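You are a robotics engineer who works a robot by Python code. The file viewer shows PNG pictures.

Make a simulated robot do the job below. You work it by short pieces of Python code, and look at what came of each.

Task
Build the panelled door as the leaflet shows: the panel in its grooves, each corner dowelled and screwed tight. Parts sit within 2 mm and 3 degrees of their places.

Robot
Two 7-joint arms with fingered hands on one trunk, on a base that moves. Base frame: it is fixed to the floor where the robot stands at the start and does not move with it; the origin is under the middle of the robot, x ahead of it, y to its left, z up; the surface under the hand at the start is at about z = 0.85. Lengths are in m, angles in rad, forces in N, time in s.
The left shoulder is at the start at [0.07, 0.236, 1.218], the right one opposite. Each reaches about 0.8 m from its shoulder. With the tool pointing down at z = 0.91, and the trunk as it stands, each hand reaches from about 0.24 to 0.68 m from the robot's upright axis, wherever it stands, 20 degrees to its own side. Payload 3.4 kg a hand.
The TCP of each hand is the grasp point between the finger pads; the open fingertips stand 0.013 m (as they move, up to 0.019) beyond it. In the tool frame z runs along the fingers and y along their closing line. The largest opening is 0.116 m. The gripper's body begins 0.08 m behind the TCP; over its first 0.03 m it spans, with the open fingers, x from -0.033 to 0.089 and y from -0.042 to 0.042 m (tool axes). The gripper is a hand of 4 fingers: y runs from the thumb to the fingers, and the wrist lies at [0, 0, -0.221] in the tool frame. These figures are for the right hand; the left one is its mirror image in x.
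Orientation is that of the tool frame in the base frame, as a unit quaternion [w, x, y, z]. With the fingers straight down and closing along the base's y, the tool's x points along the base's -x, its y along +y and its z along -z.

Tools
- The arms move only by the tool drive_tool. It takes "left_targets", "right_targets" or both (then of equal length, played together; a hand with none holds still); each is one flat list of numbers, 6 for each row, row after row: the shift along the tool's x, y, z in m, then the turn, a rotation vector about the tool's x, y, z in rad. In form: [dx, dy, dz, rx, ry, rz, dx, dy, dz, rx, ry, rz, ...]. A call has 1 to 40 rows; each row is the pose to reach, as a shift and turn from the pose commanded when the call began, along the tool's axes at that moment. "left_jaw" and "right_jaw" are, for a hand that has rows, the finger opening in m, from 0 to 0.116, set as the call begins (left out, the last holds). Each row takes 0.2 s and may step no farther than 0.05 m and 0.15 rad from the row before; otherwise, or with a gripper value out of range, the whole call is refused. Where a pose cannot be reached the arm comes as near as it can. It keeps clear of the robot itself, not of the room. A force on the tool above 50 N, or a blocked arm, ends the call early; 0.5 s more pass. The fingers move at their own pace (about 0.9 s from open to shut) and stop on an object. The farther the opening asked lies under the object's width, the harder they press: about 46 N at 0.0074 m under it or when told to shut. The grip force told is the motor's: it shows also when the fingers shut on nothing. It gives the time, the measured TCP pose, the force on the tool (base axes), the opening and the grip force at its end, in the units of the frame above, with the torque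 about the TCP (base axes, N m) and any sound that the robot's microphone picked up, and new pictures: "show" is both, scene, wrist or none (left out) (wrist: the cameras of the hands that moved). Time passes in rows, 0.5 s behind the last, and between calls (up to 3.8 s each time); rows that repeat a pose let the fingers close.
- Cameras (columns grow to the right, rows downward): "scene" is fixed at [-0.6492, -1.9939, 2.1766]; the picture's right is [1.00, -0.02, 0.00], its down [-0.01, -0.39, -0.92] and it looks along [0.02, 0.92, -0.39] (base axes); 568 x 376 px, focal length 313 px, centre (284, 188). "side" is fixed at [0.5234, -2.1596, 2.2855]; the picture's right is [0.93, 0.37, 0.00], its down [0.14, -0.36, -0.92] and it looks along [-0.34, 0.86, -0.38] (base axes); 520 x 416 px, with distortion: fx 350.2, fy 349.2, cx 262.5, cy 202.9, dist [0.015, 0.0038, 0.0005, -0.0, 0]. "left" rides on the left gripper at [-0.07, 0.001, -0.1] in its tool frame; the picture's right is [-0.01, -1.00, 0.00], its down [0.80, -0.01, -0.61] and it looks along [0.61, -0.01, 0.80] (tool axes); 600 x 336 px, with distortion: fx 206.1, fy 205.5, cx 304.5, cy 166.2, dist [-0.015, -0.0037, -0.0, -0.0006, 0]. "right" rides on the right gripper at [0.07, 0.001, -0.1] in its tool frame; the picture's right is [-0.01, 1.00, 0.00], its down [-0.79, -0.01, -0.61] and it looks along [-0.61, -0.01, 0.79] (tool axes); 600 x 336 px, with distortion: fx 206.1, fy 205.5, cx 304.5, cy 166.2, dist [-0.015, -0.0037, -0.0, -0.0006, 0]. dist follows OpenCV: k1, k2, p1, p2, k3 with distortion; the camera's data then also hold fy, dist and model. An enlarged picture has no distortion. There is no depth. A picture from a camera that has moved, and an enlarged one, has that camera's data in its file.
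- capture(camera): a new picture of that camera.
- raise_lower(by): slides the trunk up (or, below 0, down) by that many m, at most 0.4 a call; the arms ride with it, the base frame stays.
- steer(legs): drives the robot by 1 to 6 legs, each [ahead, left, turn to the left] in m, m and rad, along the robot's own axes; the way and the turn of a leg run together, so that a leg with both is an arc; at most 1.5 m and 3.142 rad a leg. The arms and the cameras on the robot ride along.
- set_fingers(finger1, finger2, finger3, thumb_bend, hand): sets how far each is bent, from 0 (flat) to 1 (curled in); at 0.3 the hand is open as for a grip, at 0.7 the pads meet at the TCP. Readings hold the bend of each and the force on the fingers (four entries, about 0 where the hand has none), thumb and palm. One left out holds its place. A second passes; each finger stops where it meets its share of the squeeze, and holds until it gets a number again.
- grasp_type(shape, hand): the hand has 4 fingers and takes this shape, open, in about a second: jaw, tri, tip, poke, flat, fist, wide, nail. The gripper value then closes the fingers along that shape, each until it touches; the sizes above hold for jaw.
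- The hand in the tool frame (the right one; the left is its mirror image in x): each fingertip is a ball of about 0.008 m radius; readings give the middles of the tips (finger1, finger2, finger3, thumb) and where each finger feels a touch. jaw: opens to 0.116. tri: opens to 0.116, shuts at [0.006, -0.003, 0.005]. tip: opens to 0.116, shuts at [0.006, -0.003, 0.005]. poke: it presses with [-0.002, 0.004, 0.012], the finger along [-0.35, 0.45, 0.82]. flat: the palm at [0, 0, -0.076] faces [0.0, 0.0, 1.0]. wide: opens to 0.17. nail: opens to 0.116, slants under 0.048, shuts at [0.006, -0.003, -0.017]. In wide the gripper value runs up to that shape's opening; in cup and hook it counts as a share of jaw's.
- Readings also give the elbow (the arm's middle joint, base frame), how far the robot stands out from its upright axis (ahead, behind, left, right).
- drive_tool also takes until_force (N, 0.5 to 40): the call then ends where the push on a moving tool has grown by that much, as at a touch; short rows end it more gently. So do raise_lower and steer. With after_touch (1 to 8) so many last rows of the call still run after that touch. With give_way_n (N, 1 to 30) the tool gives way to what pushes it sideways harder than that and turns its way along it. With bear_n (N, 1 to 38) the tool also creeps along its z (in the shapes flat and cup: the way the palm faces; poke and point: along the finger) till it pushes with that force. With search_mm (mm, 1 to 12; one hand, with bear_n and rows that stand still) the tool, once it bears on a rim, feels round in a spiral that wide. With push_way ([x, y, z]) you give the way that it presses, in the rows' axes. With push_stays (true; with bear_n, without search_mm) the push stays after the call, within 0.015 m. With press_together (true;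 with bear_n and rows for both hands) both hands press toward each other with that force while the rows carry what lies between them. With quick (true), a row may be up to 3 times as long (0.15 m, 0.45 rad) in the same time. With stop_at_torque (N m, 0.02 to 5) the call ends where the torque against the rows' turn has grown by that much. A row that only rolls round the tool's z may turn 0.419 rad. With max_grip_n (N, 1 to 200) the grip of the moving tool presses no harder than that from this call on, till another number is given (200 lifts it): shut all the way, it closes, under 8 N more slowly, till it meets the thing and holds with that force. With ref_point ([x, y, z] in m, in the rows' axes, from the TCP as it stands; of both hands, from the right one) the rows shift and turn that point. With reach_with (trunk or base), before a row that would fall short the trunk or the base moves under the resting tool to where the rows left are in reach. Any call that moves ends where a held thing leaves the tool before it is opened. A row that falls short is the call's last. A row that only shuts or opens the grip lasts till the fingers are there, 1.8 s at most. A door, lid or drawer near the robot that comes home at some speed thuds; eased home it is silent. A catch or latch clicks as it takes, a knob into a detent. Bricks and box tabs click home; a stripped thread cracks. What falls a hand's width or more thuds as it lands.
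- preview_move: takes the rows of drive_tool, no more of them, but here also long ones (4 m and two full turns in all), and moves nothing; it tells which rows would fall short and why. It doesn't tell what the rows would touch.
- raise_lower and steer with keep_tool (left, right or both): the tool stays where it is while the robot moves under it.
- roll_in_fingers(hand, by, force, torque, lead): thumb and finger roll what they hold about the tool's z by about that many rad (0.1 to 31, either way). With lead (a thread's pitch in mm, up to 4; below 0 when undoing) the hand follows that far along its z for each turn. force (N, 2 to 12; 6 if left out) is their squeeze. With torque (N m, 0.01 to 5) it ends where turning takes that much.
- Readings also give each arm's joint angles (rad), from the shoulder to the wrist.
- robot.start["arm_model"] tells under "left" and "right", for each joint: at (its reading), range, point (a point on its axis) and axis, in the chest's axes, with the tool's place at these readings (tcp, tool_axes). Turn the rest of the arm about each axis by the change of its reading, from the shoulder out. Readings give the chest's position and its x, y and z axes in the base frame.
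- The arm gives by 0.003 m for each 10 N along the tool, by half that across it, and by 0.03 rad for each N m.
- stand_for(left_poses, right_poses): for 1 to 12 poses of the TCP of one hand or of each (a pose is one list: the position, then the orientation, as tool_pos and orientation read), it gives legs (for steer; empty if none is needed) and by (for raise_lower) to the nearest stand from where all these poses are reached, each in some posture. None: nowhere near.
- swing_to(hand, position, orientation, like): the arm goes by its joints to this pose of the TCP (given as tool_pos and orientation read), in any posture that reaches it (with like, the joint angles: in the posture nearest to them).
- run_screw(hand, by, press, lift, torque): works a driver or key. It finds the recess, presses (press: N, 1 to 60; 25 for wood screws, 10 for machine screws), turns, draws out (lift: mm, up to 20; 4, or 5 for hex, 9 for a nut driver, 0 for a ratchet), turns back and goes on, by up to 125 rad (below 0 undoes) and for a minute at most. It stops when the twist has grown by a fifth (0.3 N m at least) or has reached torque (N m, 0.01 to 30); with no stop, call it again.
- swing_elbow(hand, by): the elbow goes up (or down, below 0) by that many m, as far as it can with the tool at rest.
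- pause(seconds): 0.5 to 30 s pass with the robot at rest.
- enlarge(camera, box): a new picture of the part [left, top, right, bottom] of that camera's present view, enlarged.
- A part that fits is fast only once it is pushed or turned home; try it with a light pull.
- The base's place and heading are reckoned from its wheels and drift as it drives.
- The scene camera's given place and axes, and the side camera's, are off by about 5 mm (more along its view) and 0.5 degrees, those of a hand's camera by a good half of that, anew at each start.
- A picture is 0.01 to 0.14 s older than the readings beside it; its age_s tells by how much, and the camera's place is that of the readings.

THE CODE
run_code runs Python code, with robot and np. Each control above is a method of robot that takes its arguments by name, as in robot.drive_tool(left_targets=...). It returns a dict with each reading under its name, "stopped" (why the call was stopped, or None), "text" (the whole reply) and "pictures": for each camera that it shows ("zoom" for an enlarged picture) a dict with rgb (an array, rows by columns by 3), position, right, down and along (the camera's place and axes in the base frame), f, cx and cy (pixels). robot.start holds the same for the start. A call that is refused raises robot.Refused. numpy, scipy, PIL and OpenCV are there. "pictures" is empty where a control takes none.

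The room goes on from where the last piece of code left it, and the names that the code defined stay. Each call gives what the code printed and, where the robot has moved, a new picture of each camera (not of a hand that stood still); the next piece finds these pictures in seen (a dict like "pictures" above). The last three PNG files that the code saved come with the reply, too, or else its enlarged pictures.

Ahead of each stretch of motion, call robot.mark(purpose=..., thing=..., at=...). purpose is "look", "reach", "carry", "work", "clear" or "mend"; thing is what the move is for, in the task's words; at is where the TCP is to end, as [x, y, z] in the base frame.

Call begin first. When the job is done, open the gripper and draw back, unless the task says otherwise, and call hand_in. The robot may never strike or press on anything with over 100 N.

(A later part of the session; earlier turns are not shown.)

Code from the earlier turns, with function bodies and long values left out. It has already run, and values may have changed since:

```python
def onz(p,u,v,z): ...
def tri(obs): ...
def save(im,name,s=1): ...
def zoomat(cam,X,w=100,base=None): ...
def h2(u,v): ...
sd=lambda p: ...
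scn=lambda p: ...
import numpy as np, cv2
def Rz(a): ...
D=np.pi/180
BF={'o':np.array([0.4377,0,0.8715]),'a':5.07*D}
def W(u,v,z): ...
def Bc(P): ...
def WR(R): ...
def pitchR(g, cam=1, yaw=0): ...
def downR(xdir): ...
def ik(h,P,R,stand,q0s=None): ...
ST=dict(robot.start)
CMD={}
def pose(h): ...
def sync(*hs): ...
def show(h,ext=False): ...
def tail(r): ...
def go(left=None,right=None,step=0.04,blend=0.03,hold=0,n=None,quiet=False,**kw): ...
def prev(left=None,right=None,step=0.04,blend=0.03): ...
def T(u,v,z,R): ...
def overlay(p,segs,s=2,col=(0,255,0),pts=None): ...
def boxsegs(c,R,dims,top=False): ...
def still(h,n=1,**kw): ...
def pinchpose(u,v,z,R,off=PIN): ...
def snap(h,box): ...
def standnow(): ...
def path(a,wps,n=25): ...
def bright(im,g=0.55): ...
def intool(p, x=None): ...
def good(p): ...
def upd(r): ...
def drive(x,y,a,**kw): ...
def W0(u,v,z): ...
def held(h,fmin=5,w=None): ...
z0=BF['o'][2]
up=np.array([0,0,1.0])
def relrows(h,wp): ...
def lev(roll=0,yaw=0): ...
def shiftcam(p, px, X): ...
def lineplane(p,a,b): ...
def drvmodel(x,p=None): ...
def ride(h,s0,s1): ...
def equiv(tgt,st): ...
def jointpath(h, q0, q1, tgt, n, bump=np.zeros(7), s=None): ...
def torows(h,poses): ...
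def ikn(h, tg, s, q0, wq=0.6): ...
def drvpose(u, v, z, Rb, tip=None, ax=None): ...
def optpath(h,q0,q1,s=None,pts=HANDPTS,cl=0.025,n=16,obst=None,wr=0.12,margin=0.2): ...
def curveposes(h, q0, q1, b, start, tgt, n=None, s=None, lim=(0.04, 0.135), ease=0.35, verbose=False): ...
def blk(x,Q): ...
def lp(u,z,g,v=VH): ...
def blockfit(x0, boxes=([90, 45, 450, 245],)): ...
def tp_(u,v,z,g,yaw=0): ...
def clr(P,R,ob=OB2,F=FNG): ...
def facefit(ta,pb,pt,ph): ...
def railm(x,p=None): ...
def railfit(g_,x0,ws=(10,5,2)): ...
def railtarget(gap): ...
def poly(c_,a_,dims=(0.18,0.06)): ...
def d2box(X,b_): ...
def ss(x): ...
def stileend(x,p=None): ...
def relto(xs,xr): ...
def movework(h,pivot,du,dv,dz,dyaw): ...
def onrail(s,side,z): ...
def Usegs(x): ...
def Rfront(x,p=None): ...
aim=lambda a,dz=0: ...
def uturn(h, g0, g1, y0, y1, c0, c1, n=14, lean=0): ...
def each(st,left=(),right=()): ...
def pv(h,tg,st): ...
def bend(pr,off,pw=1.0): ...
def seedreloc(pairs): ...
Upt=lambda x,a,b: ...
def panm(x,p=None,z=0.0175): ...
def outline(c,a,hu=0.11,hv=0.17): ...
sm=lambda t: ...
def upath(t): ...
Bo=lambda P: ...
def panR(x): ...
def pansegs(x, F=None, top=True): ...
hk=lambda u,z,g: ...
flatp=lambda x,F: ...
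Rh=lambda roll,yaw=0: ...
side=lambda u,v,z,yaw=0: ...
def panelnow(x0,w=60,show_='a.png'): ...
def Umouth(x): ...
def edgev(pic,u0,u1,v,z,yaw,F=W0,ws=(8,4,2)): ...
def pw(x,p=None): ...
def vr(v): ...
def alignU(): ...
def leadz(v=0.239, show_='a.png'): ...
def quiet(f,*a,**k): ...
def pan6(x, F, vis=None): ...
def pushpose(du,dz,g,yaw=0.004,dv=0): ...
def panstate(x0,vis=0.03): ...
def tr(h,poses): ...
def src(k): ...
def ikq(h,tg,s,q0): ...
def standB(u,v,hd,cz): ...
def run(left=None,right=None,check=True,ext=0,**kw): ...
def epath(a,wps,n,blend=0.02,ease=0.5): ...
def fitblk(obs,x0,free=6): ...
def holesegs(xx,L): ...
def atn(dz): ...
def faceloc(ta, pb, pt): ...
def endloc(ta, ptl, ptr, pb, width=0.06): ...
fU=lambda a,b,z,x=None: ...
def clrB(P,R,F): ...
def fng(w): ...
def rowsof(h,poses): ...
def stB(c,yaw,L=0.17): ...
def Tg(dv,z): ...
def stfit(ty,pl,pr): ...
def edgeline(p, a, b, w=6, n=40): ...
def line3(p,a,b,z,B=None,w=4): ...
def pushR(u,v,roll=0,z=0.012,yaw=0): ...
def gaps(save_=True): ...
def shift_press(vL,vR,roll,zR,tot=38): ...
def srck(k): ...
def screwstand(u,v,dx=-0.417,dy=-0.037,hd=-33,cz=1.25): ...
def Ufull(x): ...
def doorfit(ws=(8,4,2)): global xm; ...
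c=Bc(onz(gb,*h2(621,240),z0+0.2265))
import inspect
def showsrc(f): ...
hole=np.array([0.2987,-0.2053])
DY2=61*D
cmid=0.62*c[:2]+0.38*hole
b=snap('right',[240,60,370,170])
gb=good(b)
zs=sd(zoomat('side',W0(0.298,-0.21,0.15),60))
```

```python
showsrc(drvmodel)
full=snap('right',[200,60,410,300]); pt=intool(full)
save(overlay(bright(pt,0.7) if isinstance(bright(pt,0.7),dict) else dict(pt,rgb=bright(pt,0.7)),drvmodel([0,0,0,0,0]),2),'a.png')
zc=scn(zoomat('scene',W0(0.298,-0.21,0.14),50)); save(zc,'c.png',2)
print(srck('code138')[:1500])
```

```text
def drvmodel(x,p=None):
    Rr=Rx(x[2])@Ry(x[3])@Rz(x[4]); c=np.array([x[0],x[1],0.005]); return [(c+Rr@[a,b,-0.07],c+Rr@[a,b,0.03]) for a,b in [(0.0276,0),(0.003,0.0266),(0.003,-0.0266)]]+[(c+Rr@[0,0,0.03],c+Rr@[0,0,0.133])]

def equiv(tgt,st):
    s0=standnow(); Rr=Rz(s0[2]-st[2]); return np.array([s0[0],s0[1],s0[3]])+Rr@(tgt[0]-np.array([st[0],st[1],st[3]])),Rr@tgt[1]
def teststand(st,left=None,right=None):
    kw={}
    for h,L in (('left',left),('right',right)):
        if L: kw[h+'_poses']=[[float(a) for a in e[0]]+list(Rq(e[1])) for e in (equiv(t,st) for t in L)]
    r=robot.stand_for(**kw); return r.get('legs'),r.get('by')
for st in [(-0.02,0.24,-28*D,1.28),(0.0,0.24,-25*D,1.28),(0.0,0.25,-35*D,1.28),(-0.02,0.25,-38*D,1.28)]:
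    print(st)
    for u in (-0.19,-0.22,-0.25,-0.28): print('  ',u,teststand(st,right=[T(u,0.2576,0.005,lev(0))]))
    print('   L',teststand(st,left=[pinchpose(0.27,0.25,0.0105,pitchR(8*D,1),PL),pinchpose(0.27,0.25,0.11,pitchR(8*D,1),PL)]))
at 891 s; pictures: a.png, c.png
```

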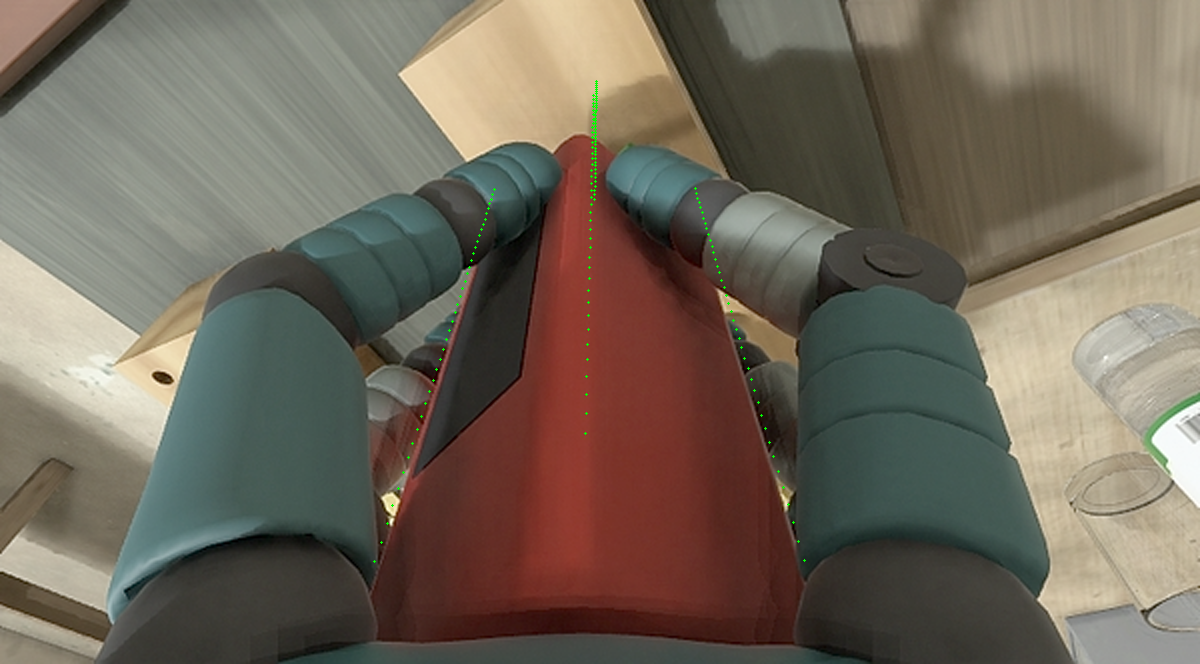

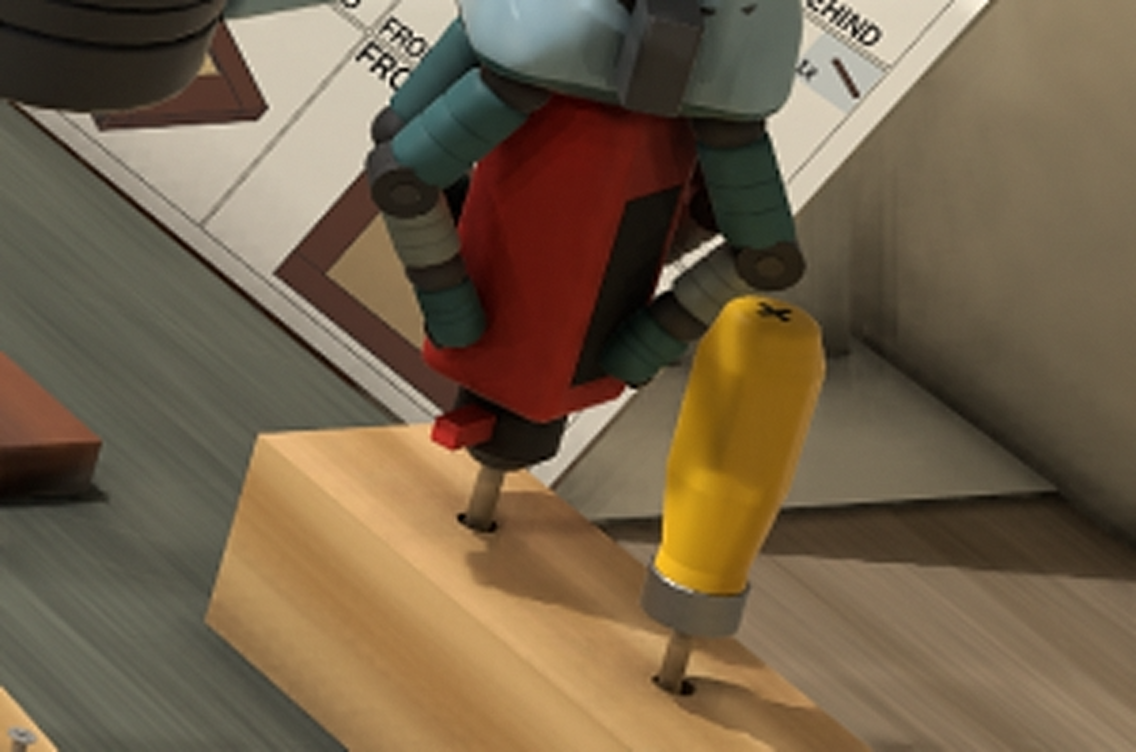

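```python
sync('right'); P,R=CMD['right']
TIP=np.array([-0.006,-0.002,0.1385]); DAX=np.array([0,0,1.0])
tg=drvpose(0.097,-0.238,0.095,downR(DY2))
wp=[(P+0.088*up,R),tg]
r=prev(right=wp,step=0.025,blend=0.012)
assert 'every row is in reach' in r['text']
robot.mark(purpose='carry',thing='driver to the third screw',at=list(tg[0]))
r=go(right=wp,step=0.025,blend=0.012)
show('right',1); held('right',15)
b=snap('right',[280,62,340,102]); gb=good(b); save(bright(gb,0.9),'a.png',2)
zs=sd(zoomat('side',W0(0.097,-0.238,0.10),32)); save(zs,'b.png',2)
zc=scn(zoomat('scene',W0(0.097,-0.238,0.10),40)); save(zc,'c.png',2)
```

```text
every row is in reach | right fingertips at the last pose, as now bent (base frame): [[0.577, -0.211, 1.101], [0.572, -0.25, 1.101], [0.53, -0.231, 1.101], [0.556, -0.201, 1.102]]
right B [ 0.1041 -0.2336  0.2338] z [ 0.004  0.005 -1.   ] x [0.484 0.875 0.006] F [ 1.   0.2 -2.5] T [ 0.02 -0.02  0.  ] w 0.022 gf 45.6 q [ 1.48  1.74 -1.19  2.22  1.76 -1.78  1.18]
   err mm [2.5 0.2 0.3] rot [ 0.005 -0.004  0.   ]
stopped: None | right joints allow a turn about the tool's z of: [1.745, -4.189] | stops so far: 1, the hardest at 51 N
right B [ 0.1041 -0.2336  0.2338] z [ 0.004  0.005 -1.   ] x [0.484 0.875 0.006] F [ 1.   0.2 -2.5] T [ 0.02 -0.02  0.  ] w 0.022 gf 45.6 q [ 1.48  1.74 -1.19  2.22  1.76 -1.78  1.18]
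   tips [[0.0194, 0.0097, 0.0033], [-0.019, 0.0205, 0.0045], [-0.0193, -0.0234, 0.0029], [0.0193, -0.0136, 0.003]] bend [0.69, 0.62, 0.59, 0.64] ff [49.6, 50.9, 44.4, 0.1, 47.1, 6.9]
held True [49.6 50.9 44.4 47.1] 0.022
at 894 s; pictures: scene, right, side, a.png, b.png, c.png
```

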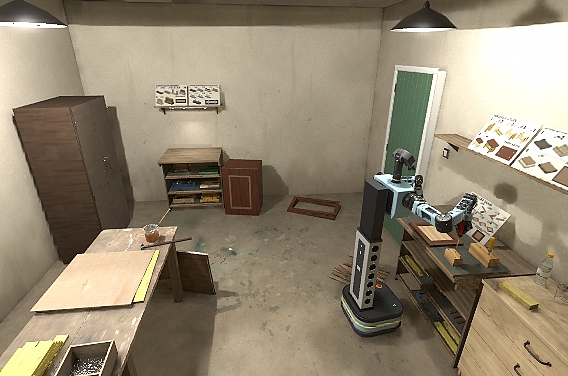

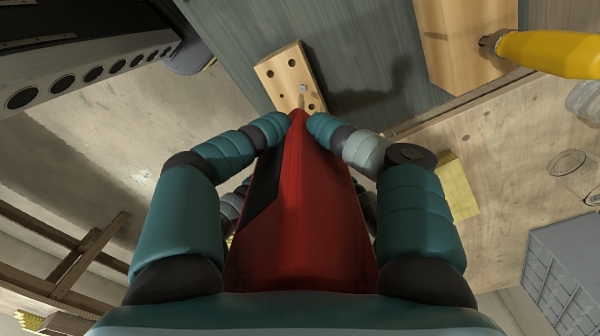

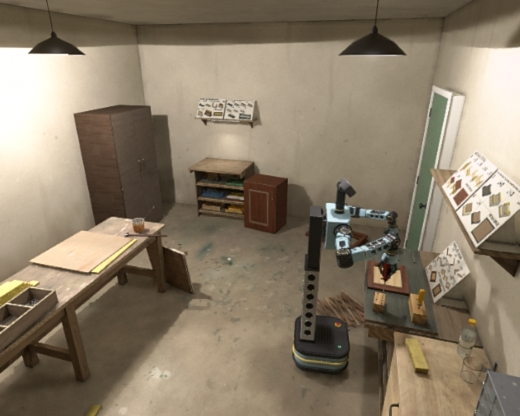

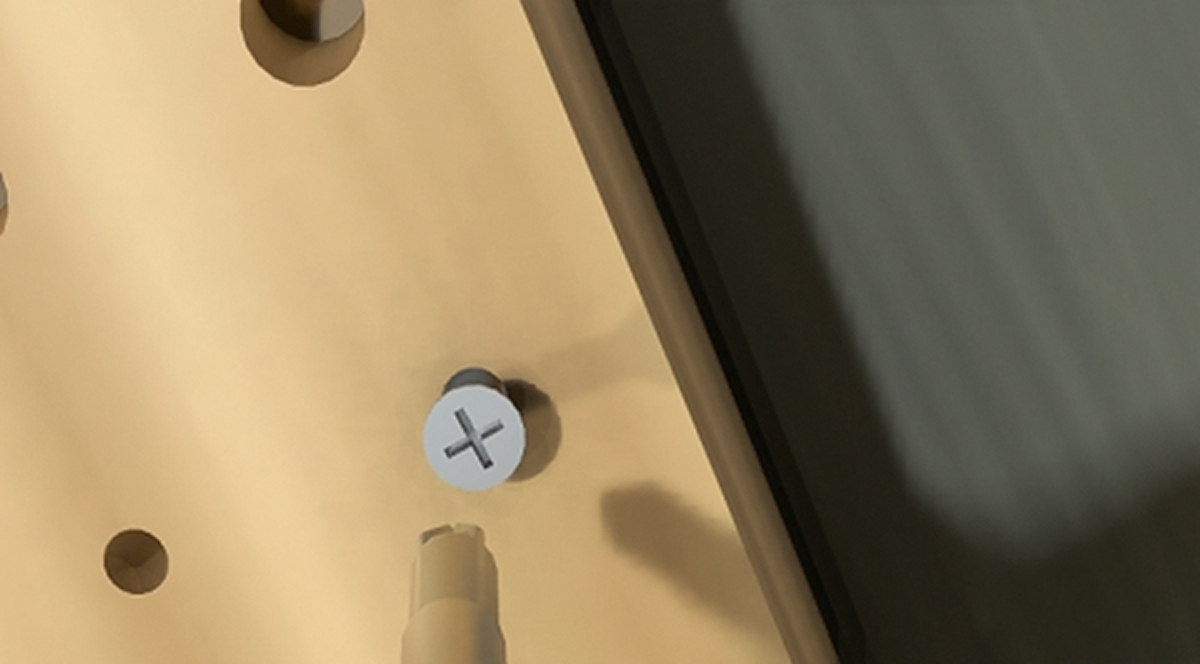

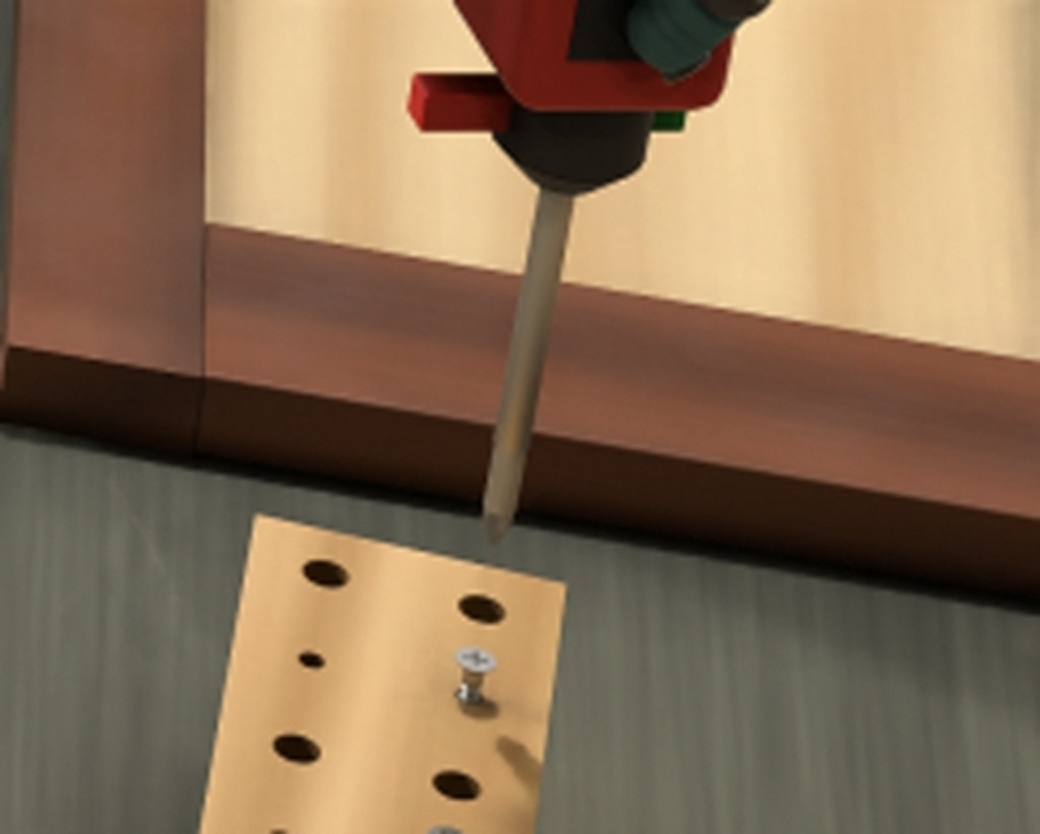

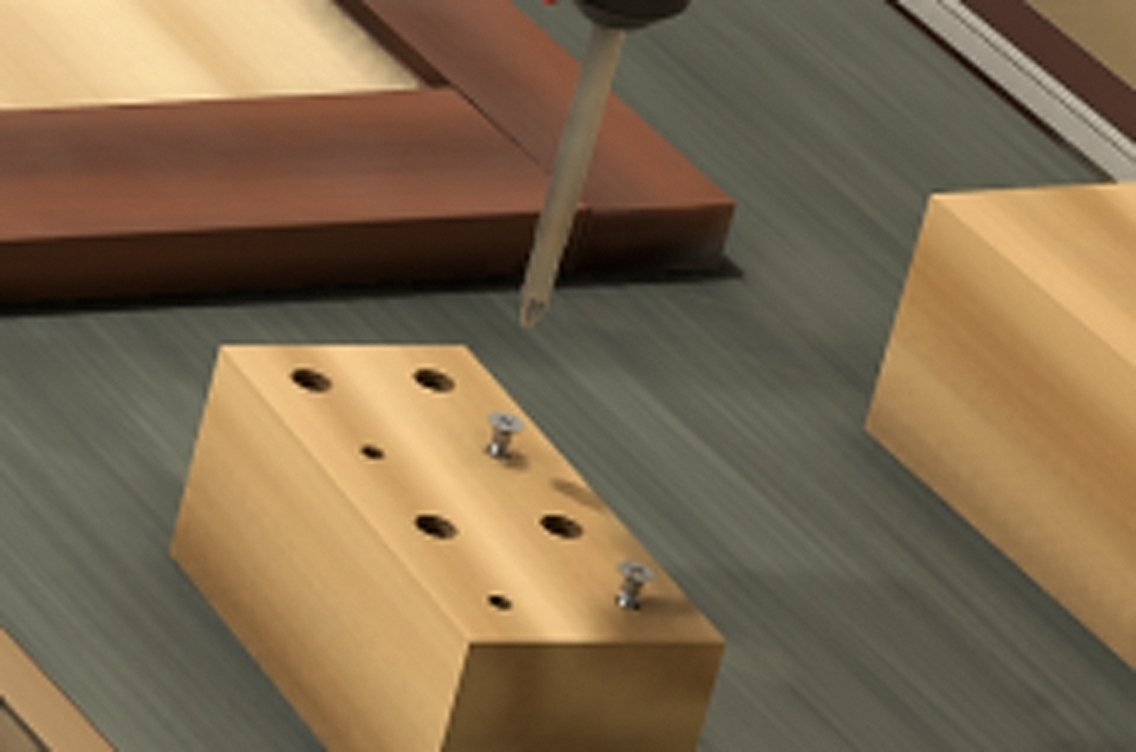

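```python
S=onz(gb,*h2(474,437),z0+0.070); print('screw',Bc(S))
zs2=shiftcam(zs,h2(475,660),S); zc2=shiftcam(zc,h2(505,421),S)
Xt,e=tri([(gb,*h2(451,530)),(zs2,*h2(495,544)),(zc2,*h2(527,326))]); print('tip',Bc(Xt),np.round(e,4))
P,R=pose('right'); TIP=R.T@(Xt-P); print('tip in tool',TIP)
n1,o1=lineplane(zs2,h2(558,195),h2(495,544)); n2,o2=lineplane(zc2,h2(608,32),h2(527,326))
n3,o3=lineplane(gb,h2(451,530),h2(453,660))
for N in ([n1,n2],[n1,n3],[n2,n3],[n1,n2,n3]):
    d=np.linalg.svd(np.array(N))[2][-1]; d=d*np.sign(-d[2]); print('bench',(d@Rz(BF['a'])).round(3),'tool',(R.T@d).round(3))
save(overlay(zs2,[(Xt,Xt+0.06*up)],2),'b.png')
save(overlay(zc2,[(Xt,Xt+0.06*up)],2),'c.png')
```

```text
screw [ 0.0993 -0.2383  0.07  ]
tip [ 0.0994 -0.2367  0.0963] [0.0007 0.0004 0.0004]
tip in tool [-0.0059 -0.0028  0.1375]
bench [-0.017 -0.005 -1.   ] tool [-0.019 -0.014  1.   ]
bench [-0.015  0.012 -1.   ] tool [-0.004 -0.021  1.   ]
bench [-0.04  -0.032 -0.999] tool [-0.054 -0.021  0.998]
bench [-0.018 -0.002 -1.   ] tool [-0.017 -0.017  1.   ]
at 894 s; pictures: b.png, c.png
```

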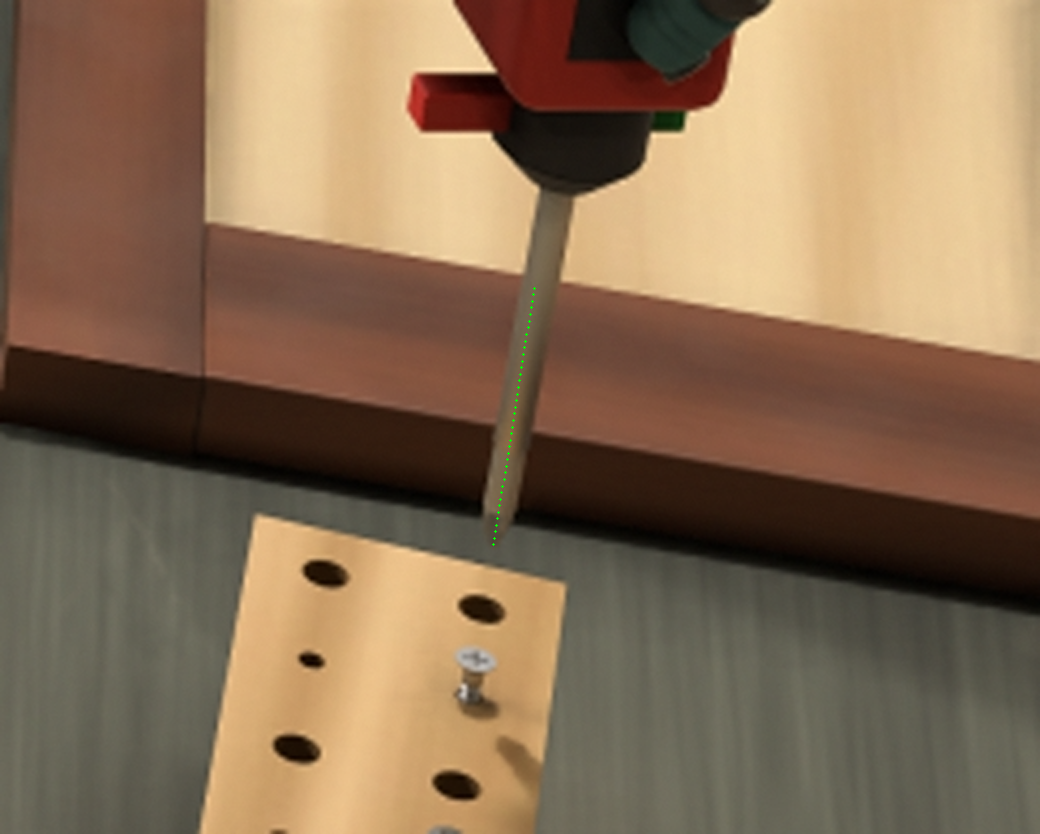

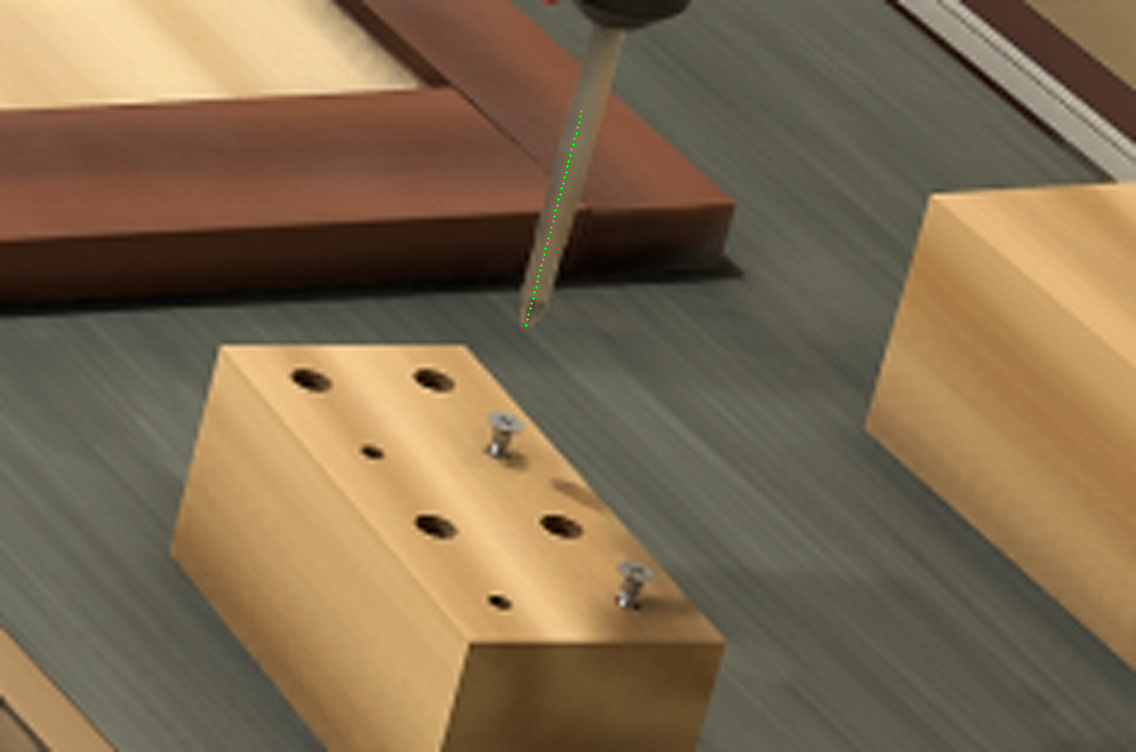

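```python
DAX=np.array([-0.012,-0.014,1.0]); DAX/=np.linalg.norm(DAX)
sync('right'); P,R=pose('right'); dlt=S+0.005*up-(P+R@TIP); dB=dlt@Rz(BF['a']); print(dB)
robot.mark(purpose='reach',thing='third screw',at=list(P+dlt))
r=upd(robot.drive_tool(right_targets=relrows('right',[(dB[0]*.7,dB[1]*.7,dB[2]*.55),tuple(dB)]))); sync('right'); show('right',1)
P,R=pose('right'); print('tip - screw',((P+R@TIP-S)@Rz(BF['a'])*1000).round(1))
b=snap('right',[278,78,328,108]); gb=good(b); save(overlay(gb,[],2,pts=[P+R@TIP,S]),'a.png')
zs=sd(zoomat('side',W0(0.097,-0.238,0.08),16)); save(zs,'b.png',2)
zc=scn(zoomat('scene',W0(0.097,-0.238,0.08),20)); save(zc,'c.png',2)
```

```text
[-0.0001 -0.0016 -0.0213]
right B [ 0.1029 -0.2372  0.2133] z [-0.     0.004 -1.   ] x [0.484 0.875 0.004] F [ 1.  -0.7 -3. ] T [0.02 0.01 0.01] w 0.022 gf 45.9 q [ 1.44  1.76 -1.23  2.24  1.72 -1.72  1.16]
   tips [[0.0194, 0.0097, 0.0033], [-0.019, 0.0205, 0.0045], [-0.0193, -0.0234, 0.0029], [0.0193, -0.0136, 0.003]] bend [0.69, 0.62, 0.59, 0.64] ff [50.0, 51.1, 45.0, 0.0, 47.4, 6.7]
tip - screw [-1.7 -2.   5.8]
at 895 s; pictures: scene, right, side, a.png, b.png, c.png
```

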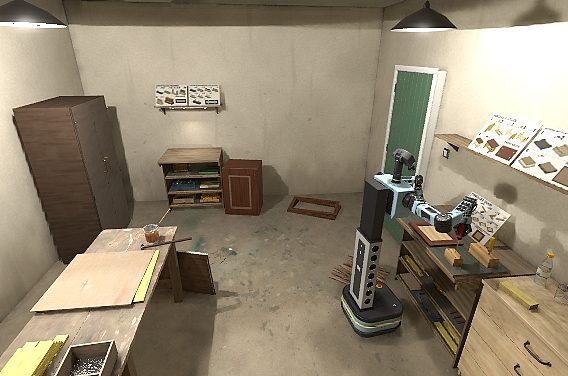

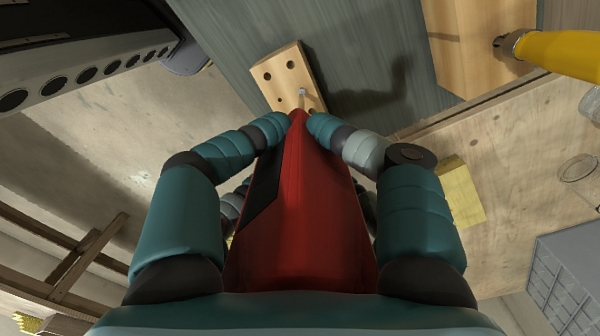

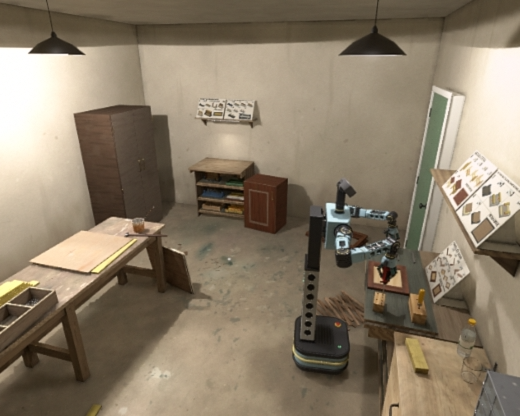

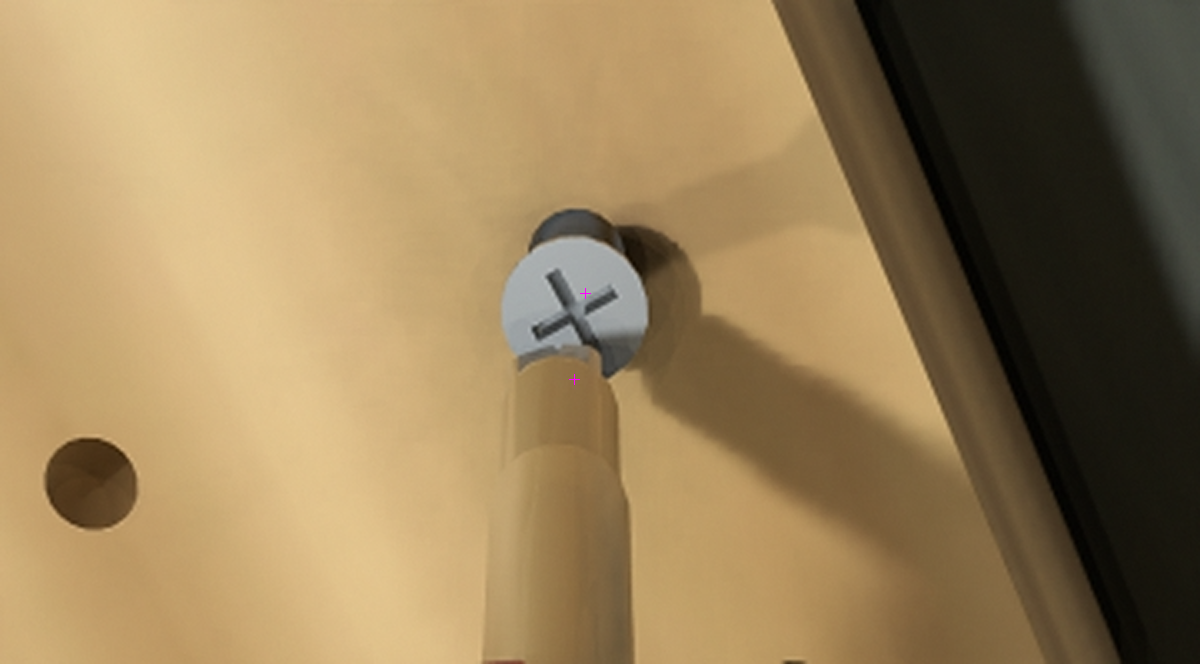

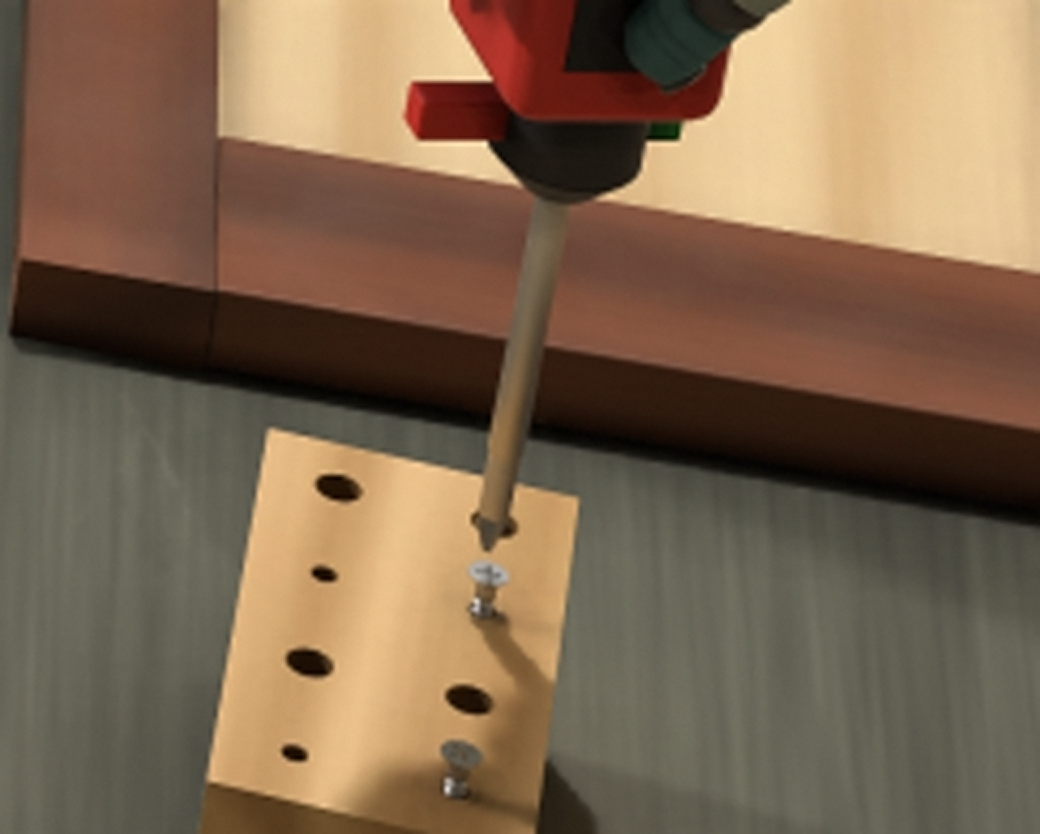

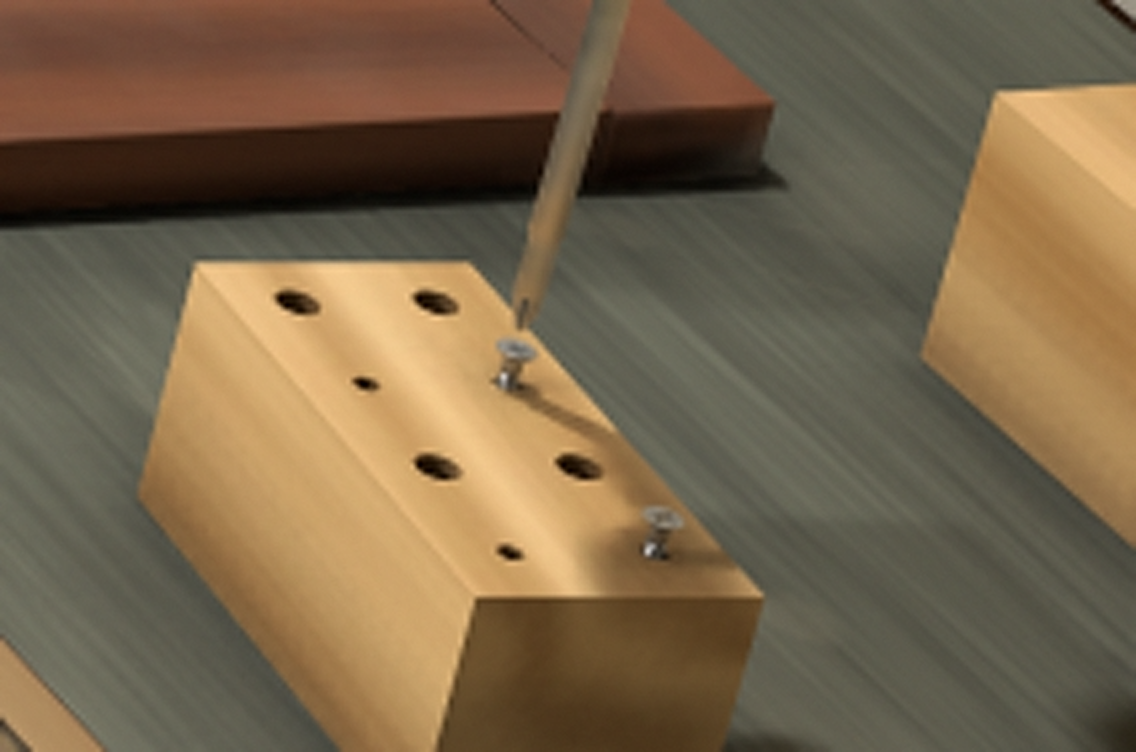

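```python
S=onz(gb,*h2(575,310),z0+0.070)
zs2=shiftcam(zs,h2(488,574),S); zc2=shiftcam(zc,h2(515,348),S)
Xt,e=tri([(gb,*h2(558,358)),(zs2,*h2(487,550)),(zc2,*h2(521,330))]); d=(Xt-S)@Rz(BF['a']); print('tip-screw',(d*1000).round(1),np.round(e,4), R.T@(Xt-P))
assert np.hypot(*d[:2])<0.002
robot.mark(purpose='work',thing='pick up the third screw on the bit',at=list(pose('right')[0]+0.012*up))
r=upd(robot.run_screw(hand='right',by=6.3,press=6,lift=20)); sync('right'); show('right',1); print(tail(r))
P,R=pose('right'); print('tip - screw',((P+R@TIP-S)@Rz(BF['a'])*1000).round(1))
b=snap('right',[278,72,328,108]); gb=good(b); save(overlay(gb,[],2,pts=[P+R@TIP,S]),'a.png')
zs=sd(zoomat('side',W0(0.097,-0.238,0.08),20)); save(zs,'b.png',2)
zc=scn(zoomat('scene',W0(0.097,-0.238,0.08),24)); save(zc,'c.png',2)
```

```text
tip-screw [-0.8 -0.5  5.5] [0.0004 0.0003 0.0006] [-0.005  -0.0033  0.1378]
right B [ 0.0931 -0.2425  0.2252] z [ 0.06  -0.031 -0.998] x [ 0.995 -0.084  0.062] F [-0.2  0.3 -2.6] T [-0.04 -0.01  0.02] w 0.022 gf 45.4 q [ 1.31  1.84 -1.07  2.31  1.73 -1.68  2.31]
   tips [[0.0194, 0.0097, 0.0033], [-0.019, 0.0205, 0.0045], [-0.0193, -0.0234, 0.0029], [0.0211, -0.0122, 0.0027]] bend [0.69, 0.62, 0.59, 0.64] ff [56.5, 56.2, 48.4, 0.1, 48.9, 7.0]
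stops so far: 1, the hardest at 51 N | turned: 0.0
tip - screw [-2.8 -4.6 17.6]
at 965 s; pictures: scene, right, side, a.png, b.png, c.png
```

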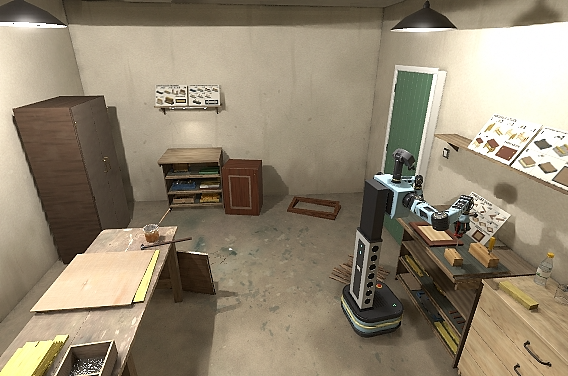

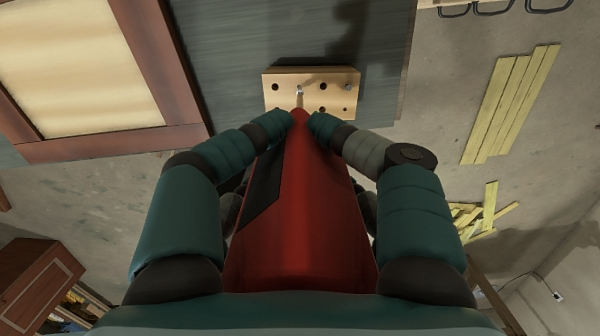

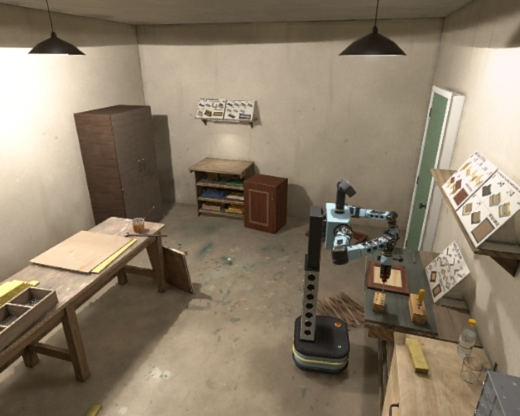

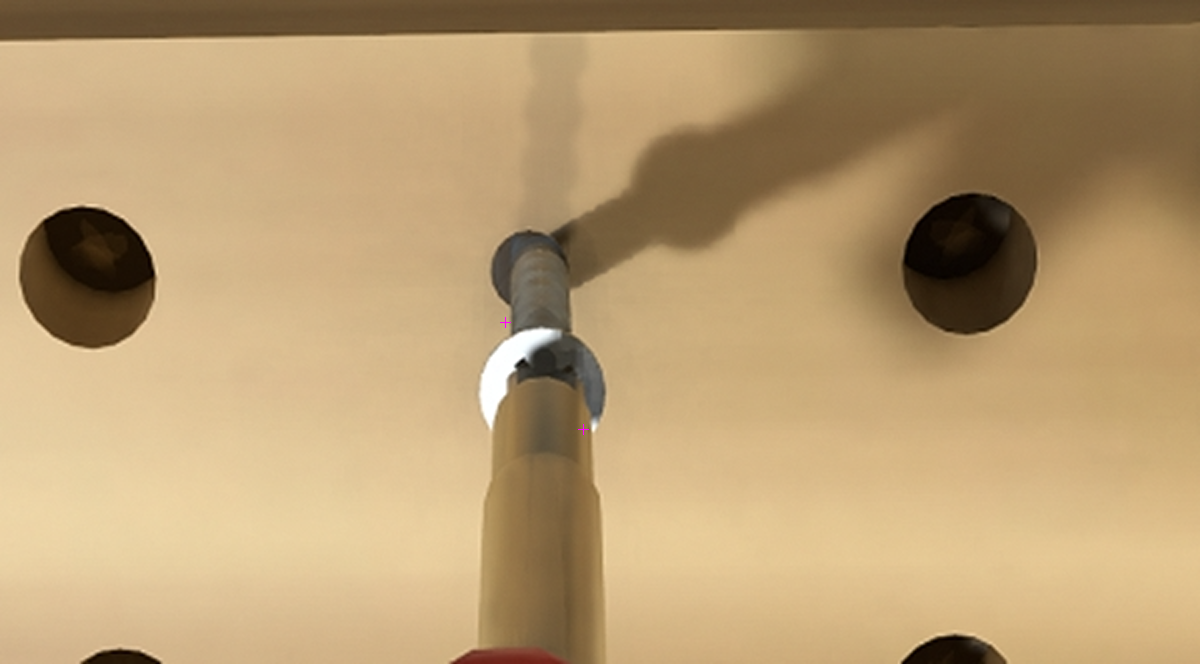

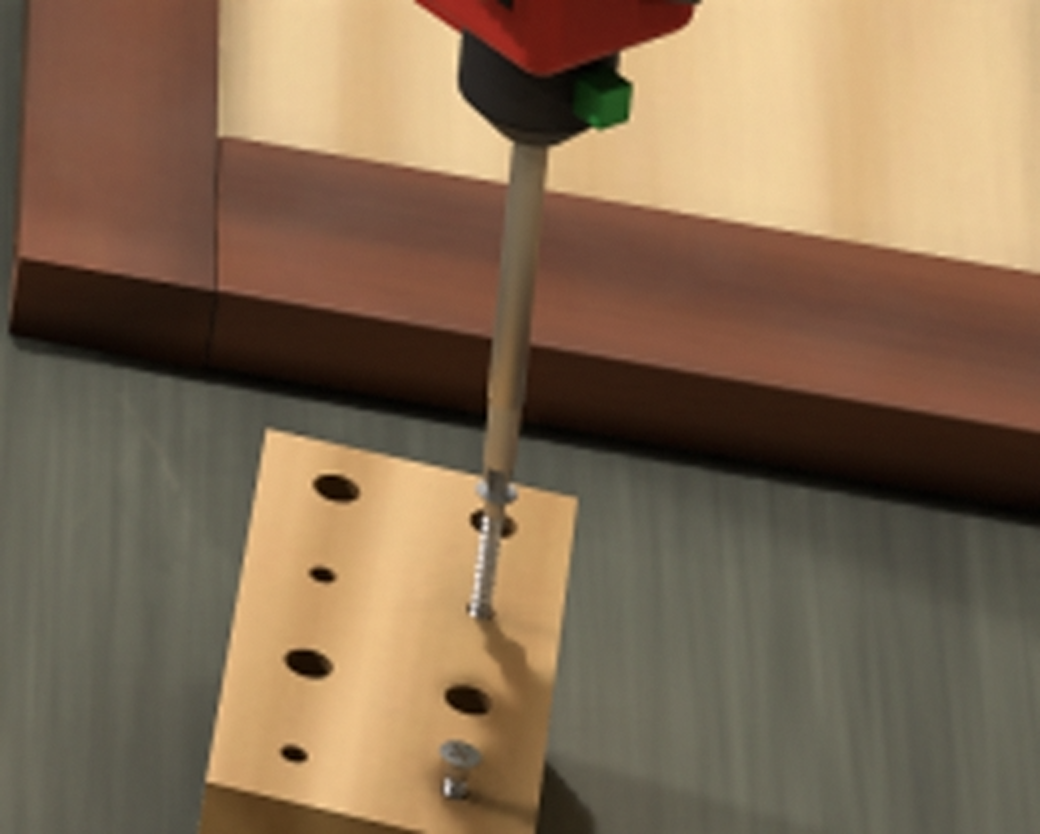

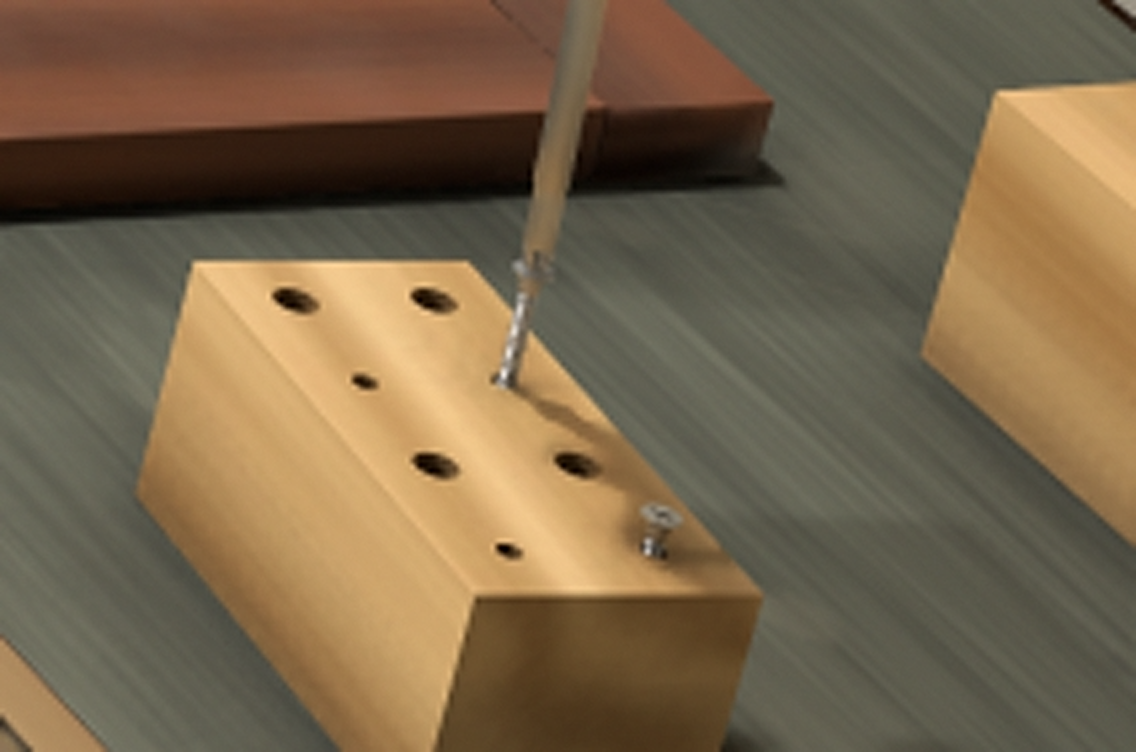

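```python
hL=fU(-0.04,0.1555,0.01); print(hL, ST['chest position'])
robot.mark(purpose='carry',thing='third screw to the left corner',at=list(W(hL[0]-0.205,hL[1],0.015)))
r=upd(robot.raise_lower(by=0.075)); sync(); show('right',1); show('left'); print(ST['chest position'],tail(r))
zs=sd(zoomat('side',W0(0.095,-0.238,0.12),32)); save(zs,'b.png',2)
zc=scn(zoomat('scene',W0(0.095,-0.238,0.12),40)); save(zc,'c.png',2)
b=snap('right',[278,58,332,105]); gb=good(b); save(gb,'a.png',2)
```

```text
[0.0128 0.2439 0.01  ] [0.1524, 0.0771, 1.2457]
right B [ 0.0954 -0.2421  0.3001] z [ 0.06  -0.031 -0.998] x [ 0.995 -0.084  0.062] F [ 0.8 -0.4 -2.5] T [-0.01 -0.03  0.  ] w 0.022 gf 46.3 q [ 1.31  1.84 -1.08  2.31  1.73 -1.68  2.31]
   tips [[0.0194, 0.0097, 0.0033], [-0.0191, 0.019, 0.0041], [-0.0193, -0.0234, 0.0029], [0.0211, -0.0122, 0.0027]] bend [0.69, 0.62, 0.59, 0.64] ff [56.4, 56.4, 48.7, 0.0, 49.1, 6.9]
left B [0.1746 0.481  0.1726] z [ 0.152  0.136 -0.979] x [0.733 0.649 0.204] F [-1.  -0.6 -0.3] T [ 0.02  0.03 -0.03] w 0.0132 gf 0.1 q [ 0.83  0.92 -0.81  1.78  0.98 -1.7  -0.38]
[0.1544, 0.0767, 1.3202] stops so far: 1, the hardest at 51 N
at 966 s; pictures: scene, right, left, side, b.png, c.png, a.png
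```

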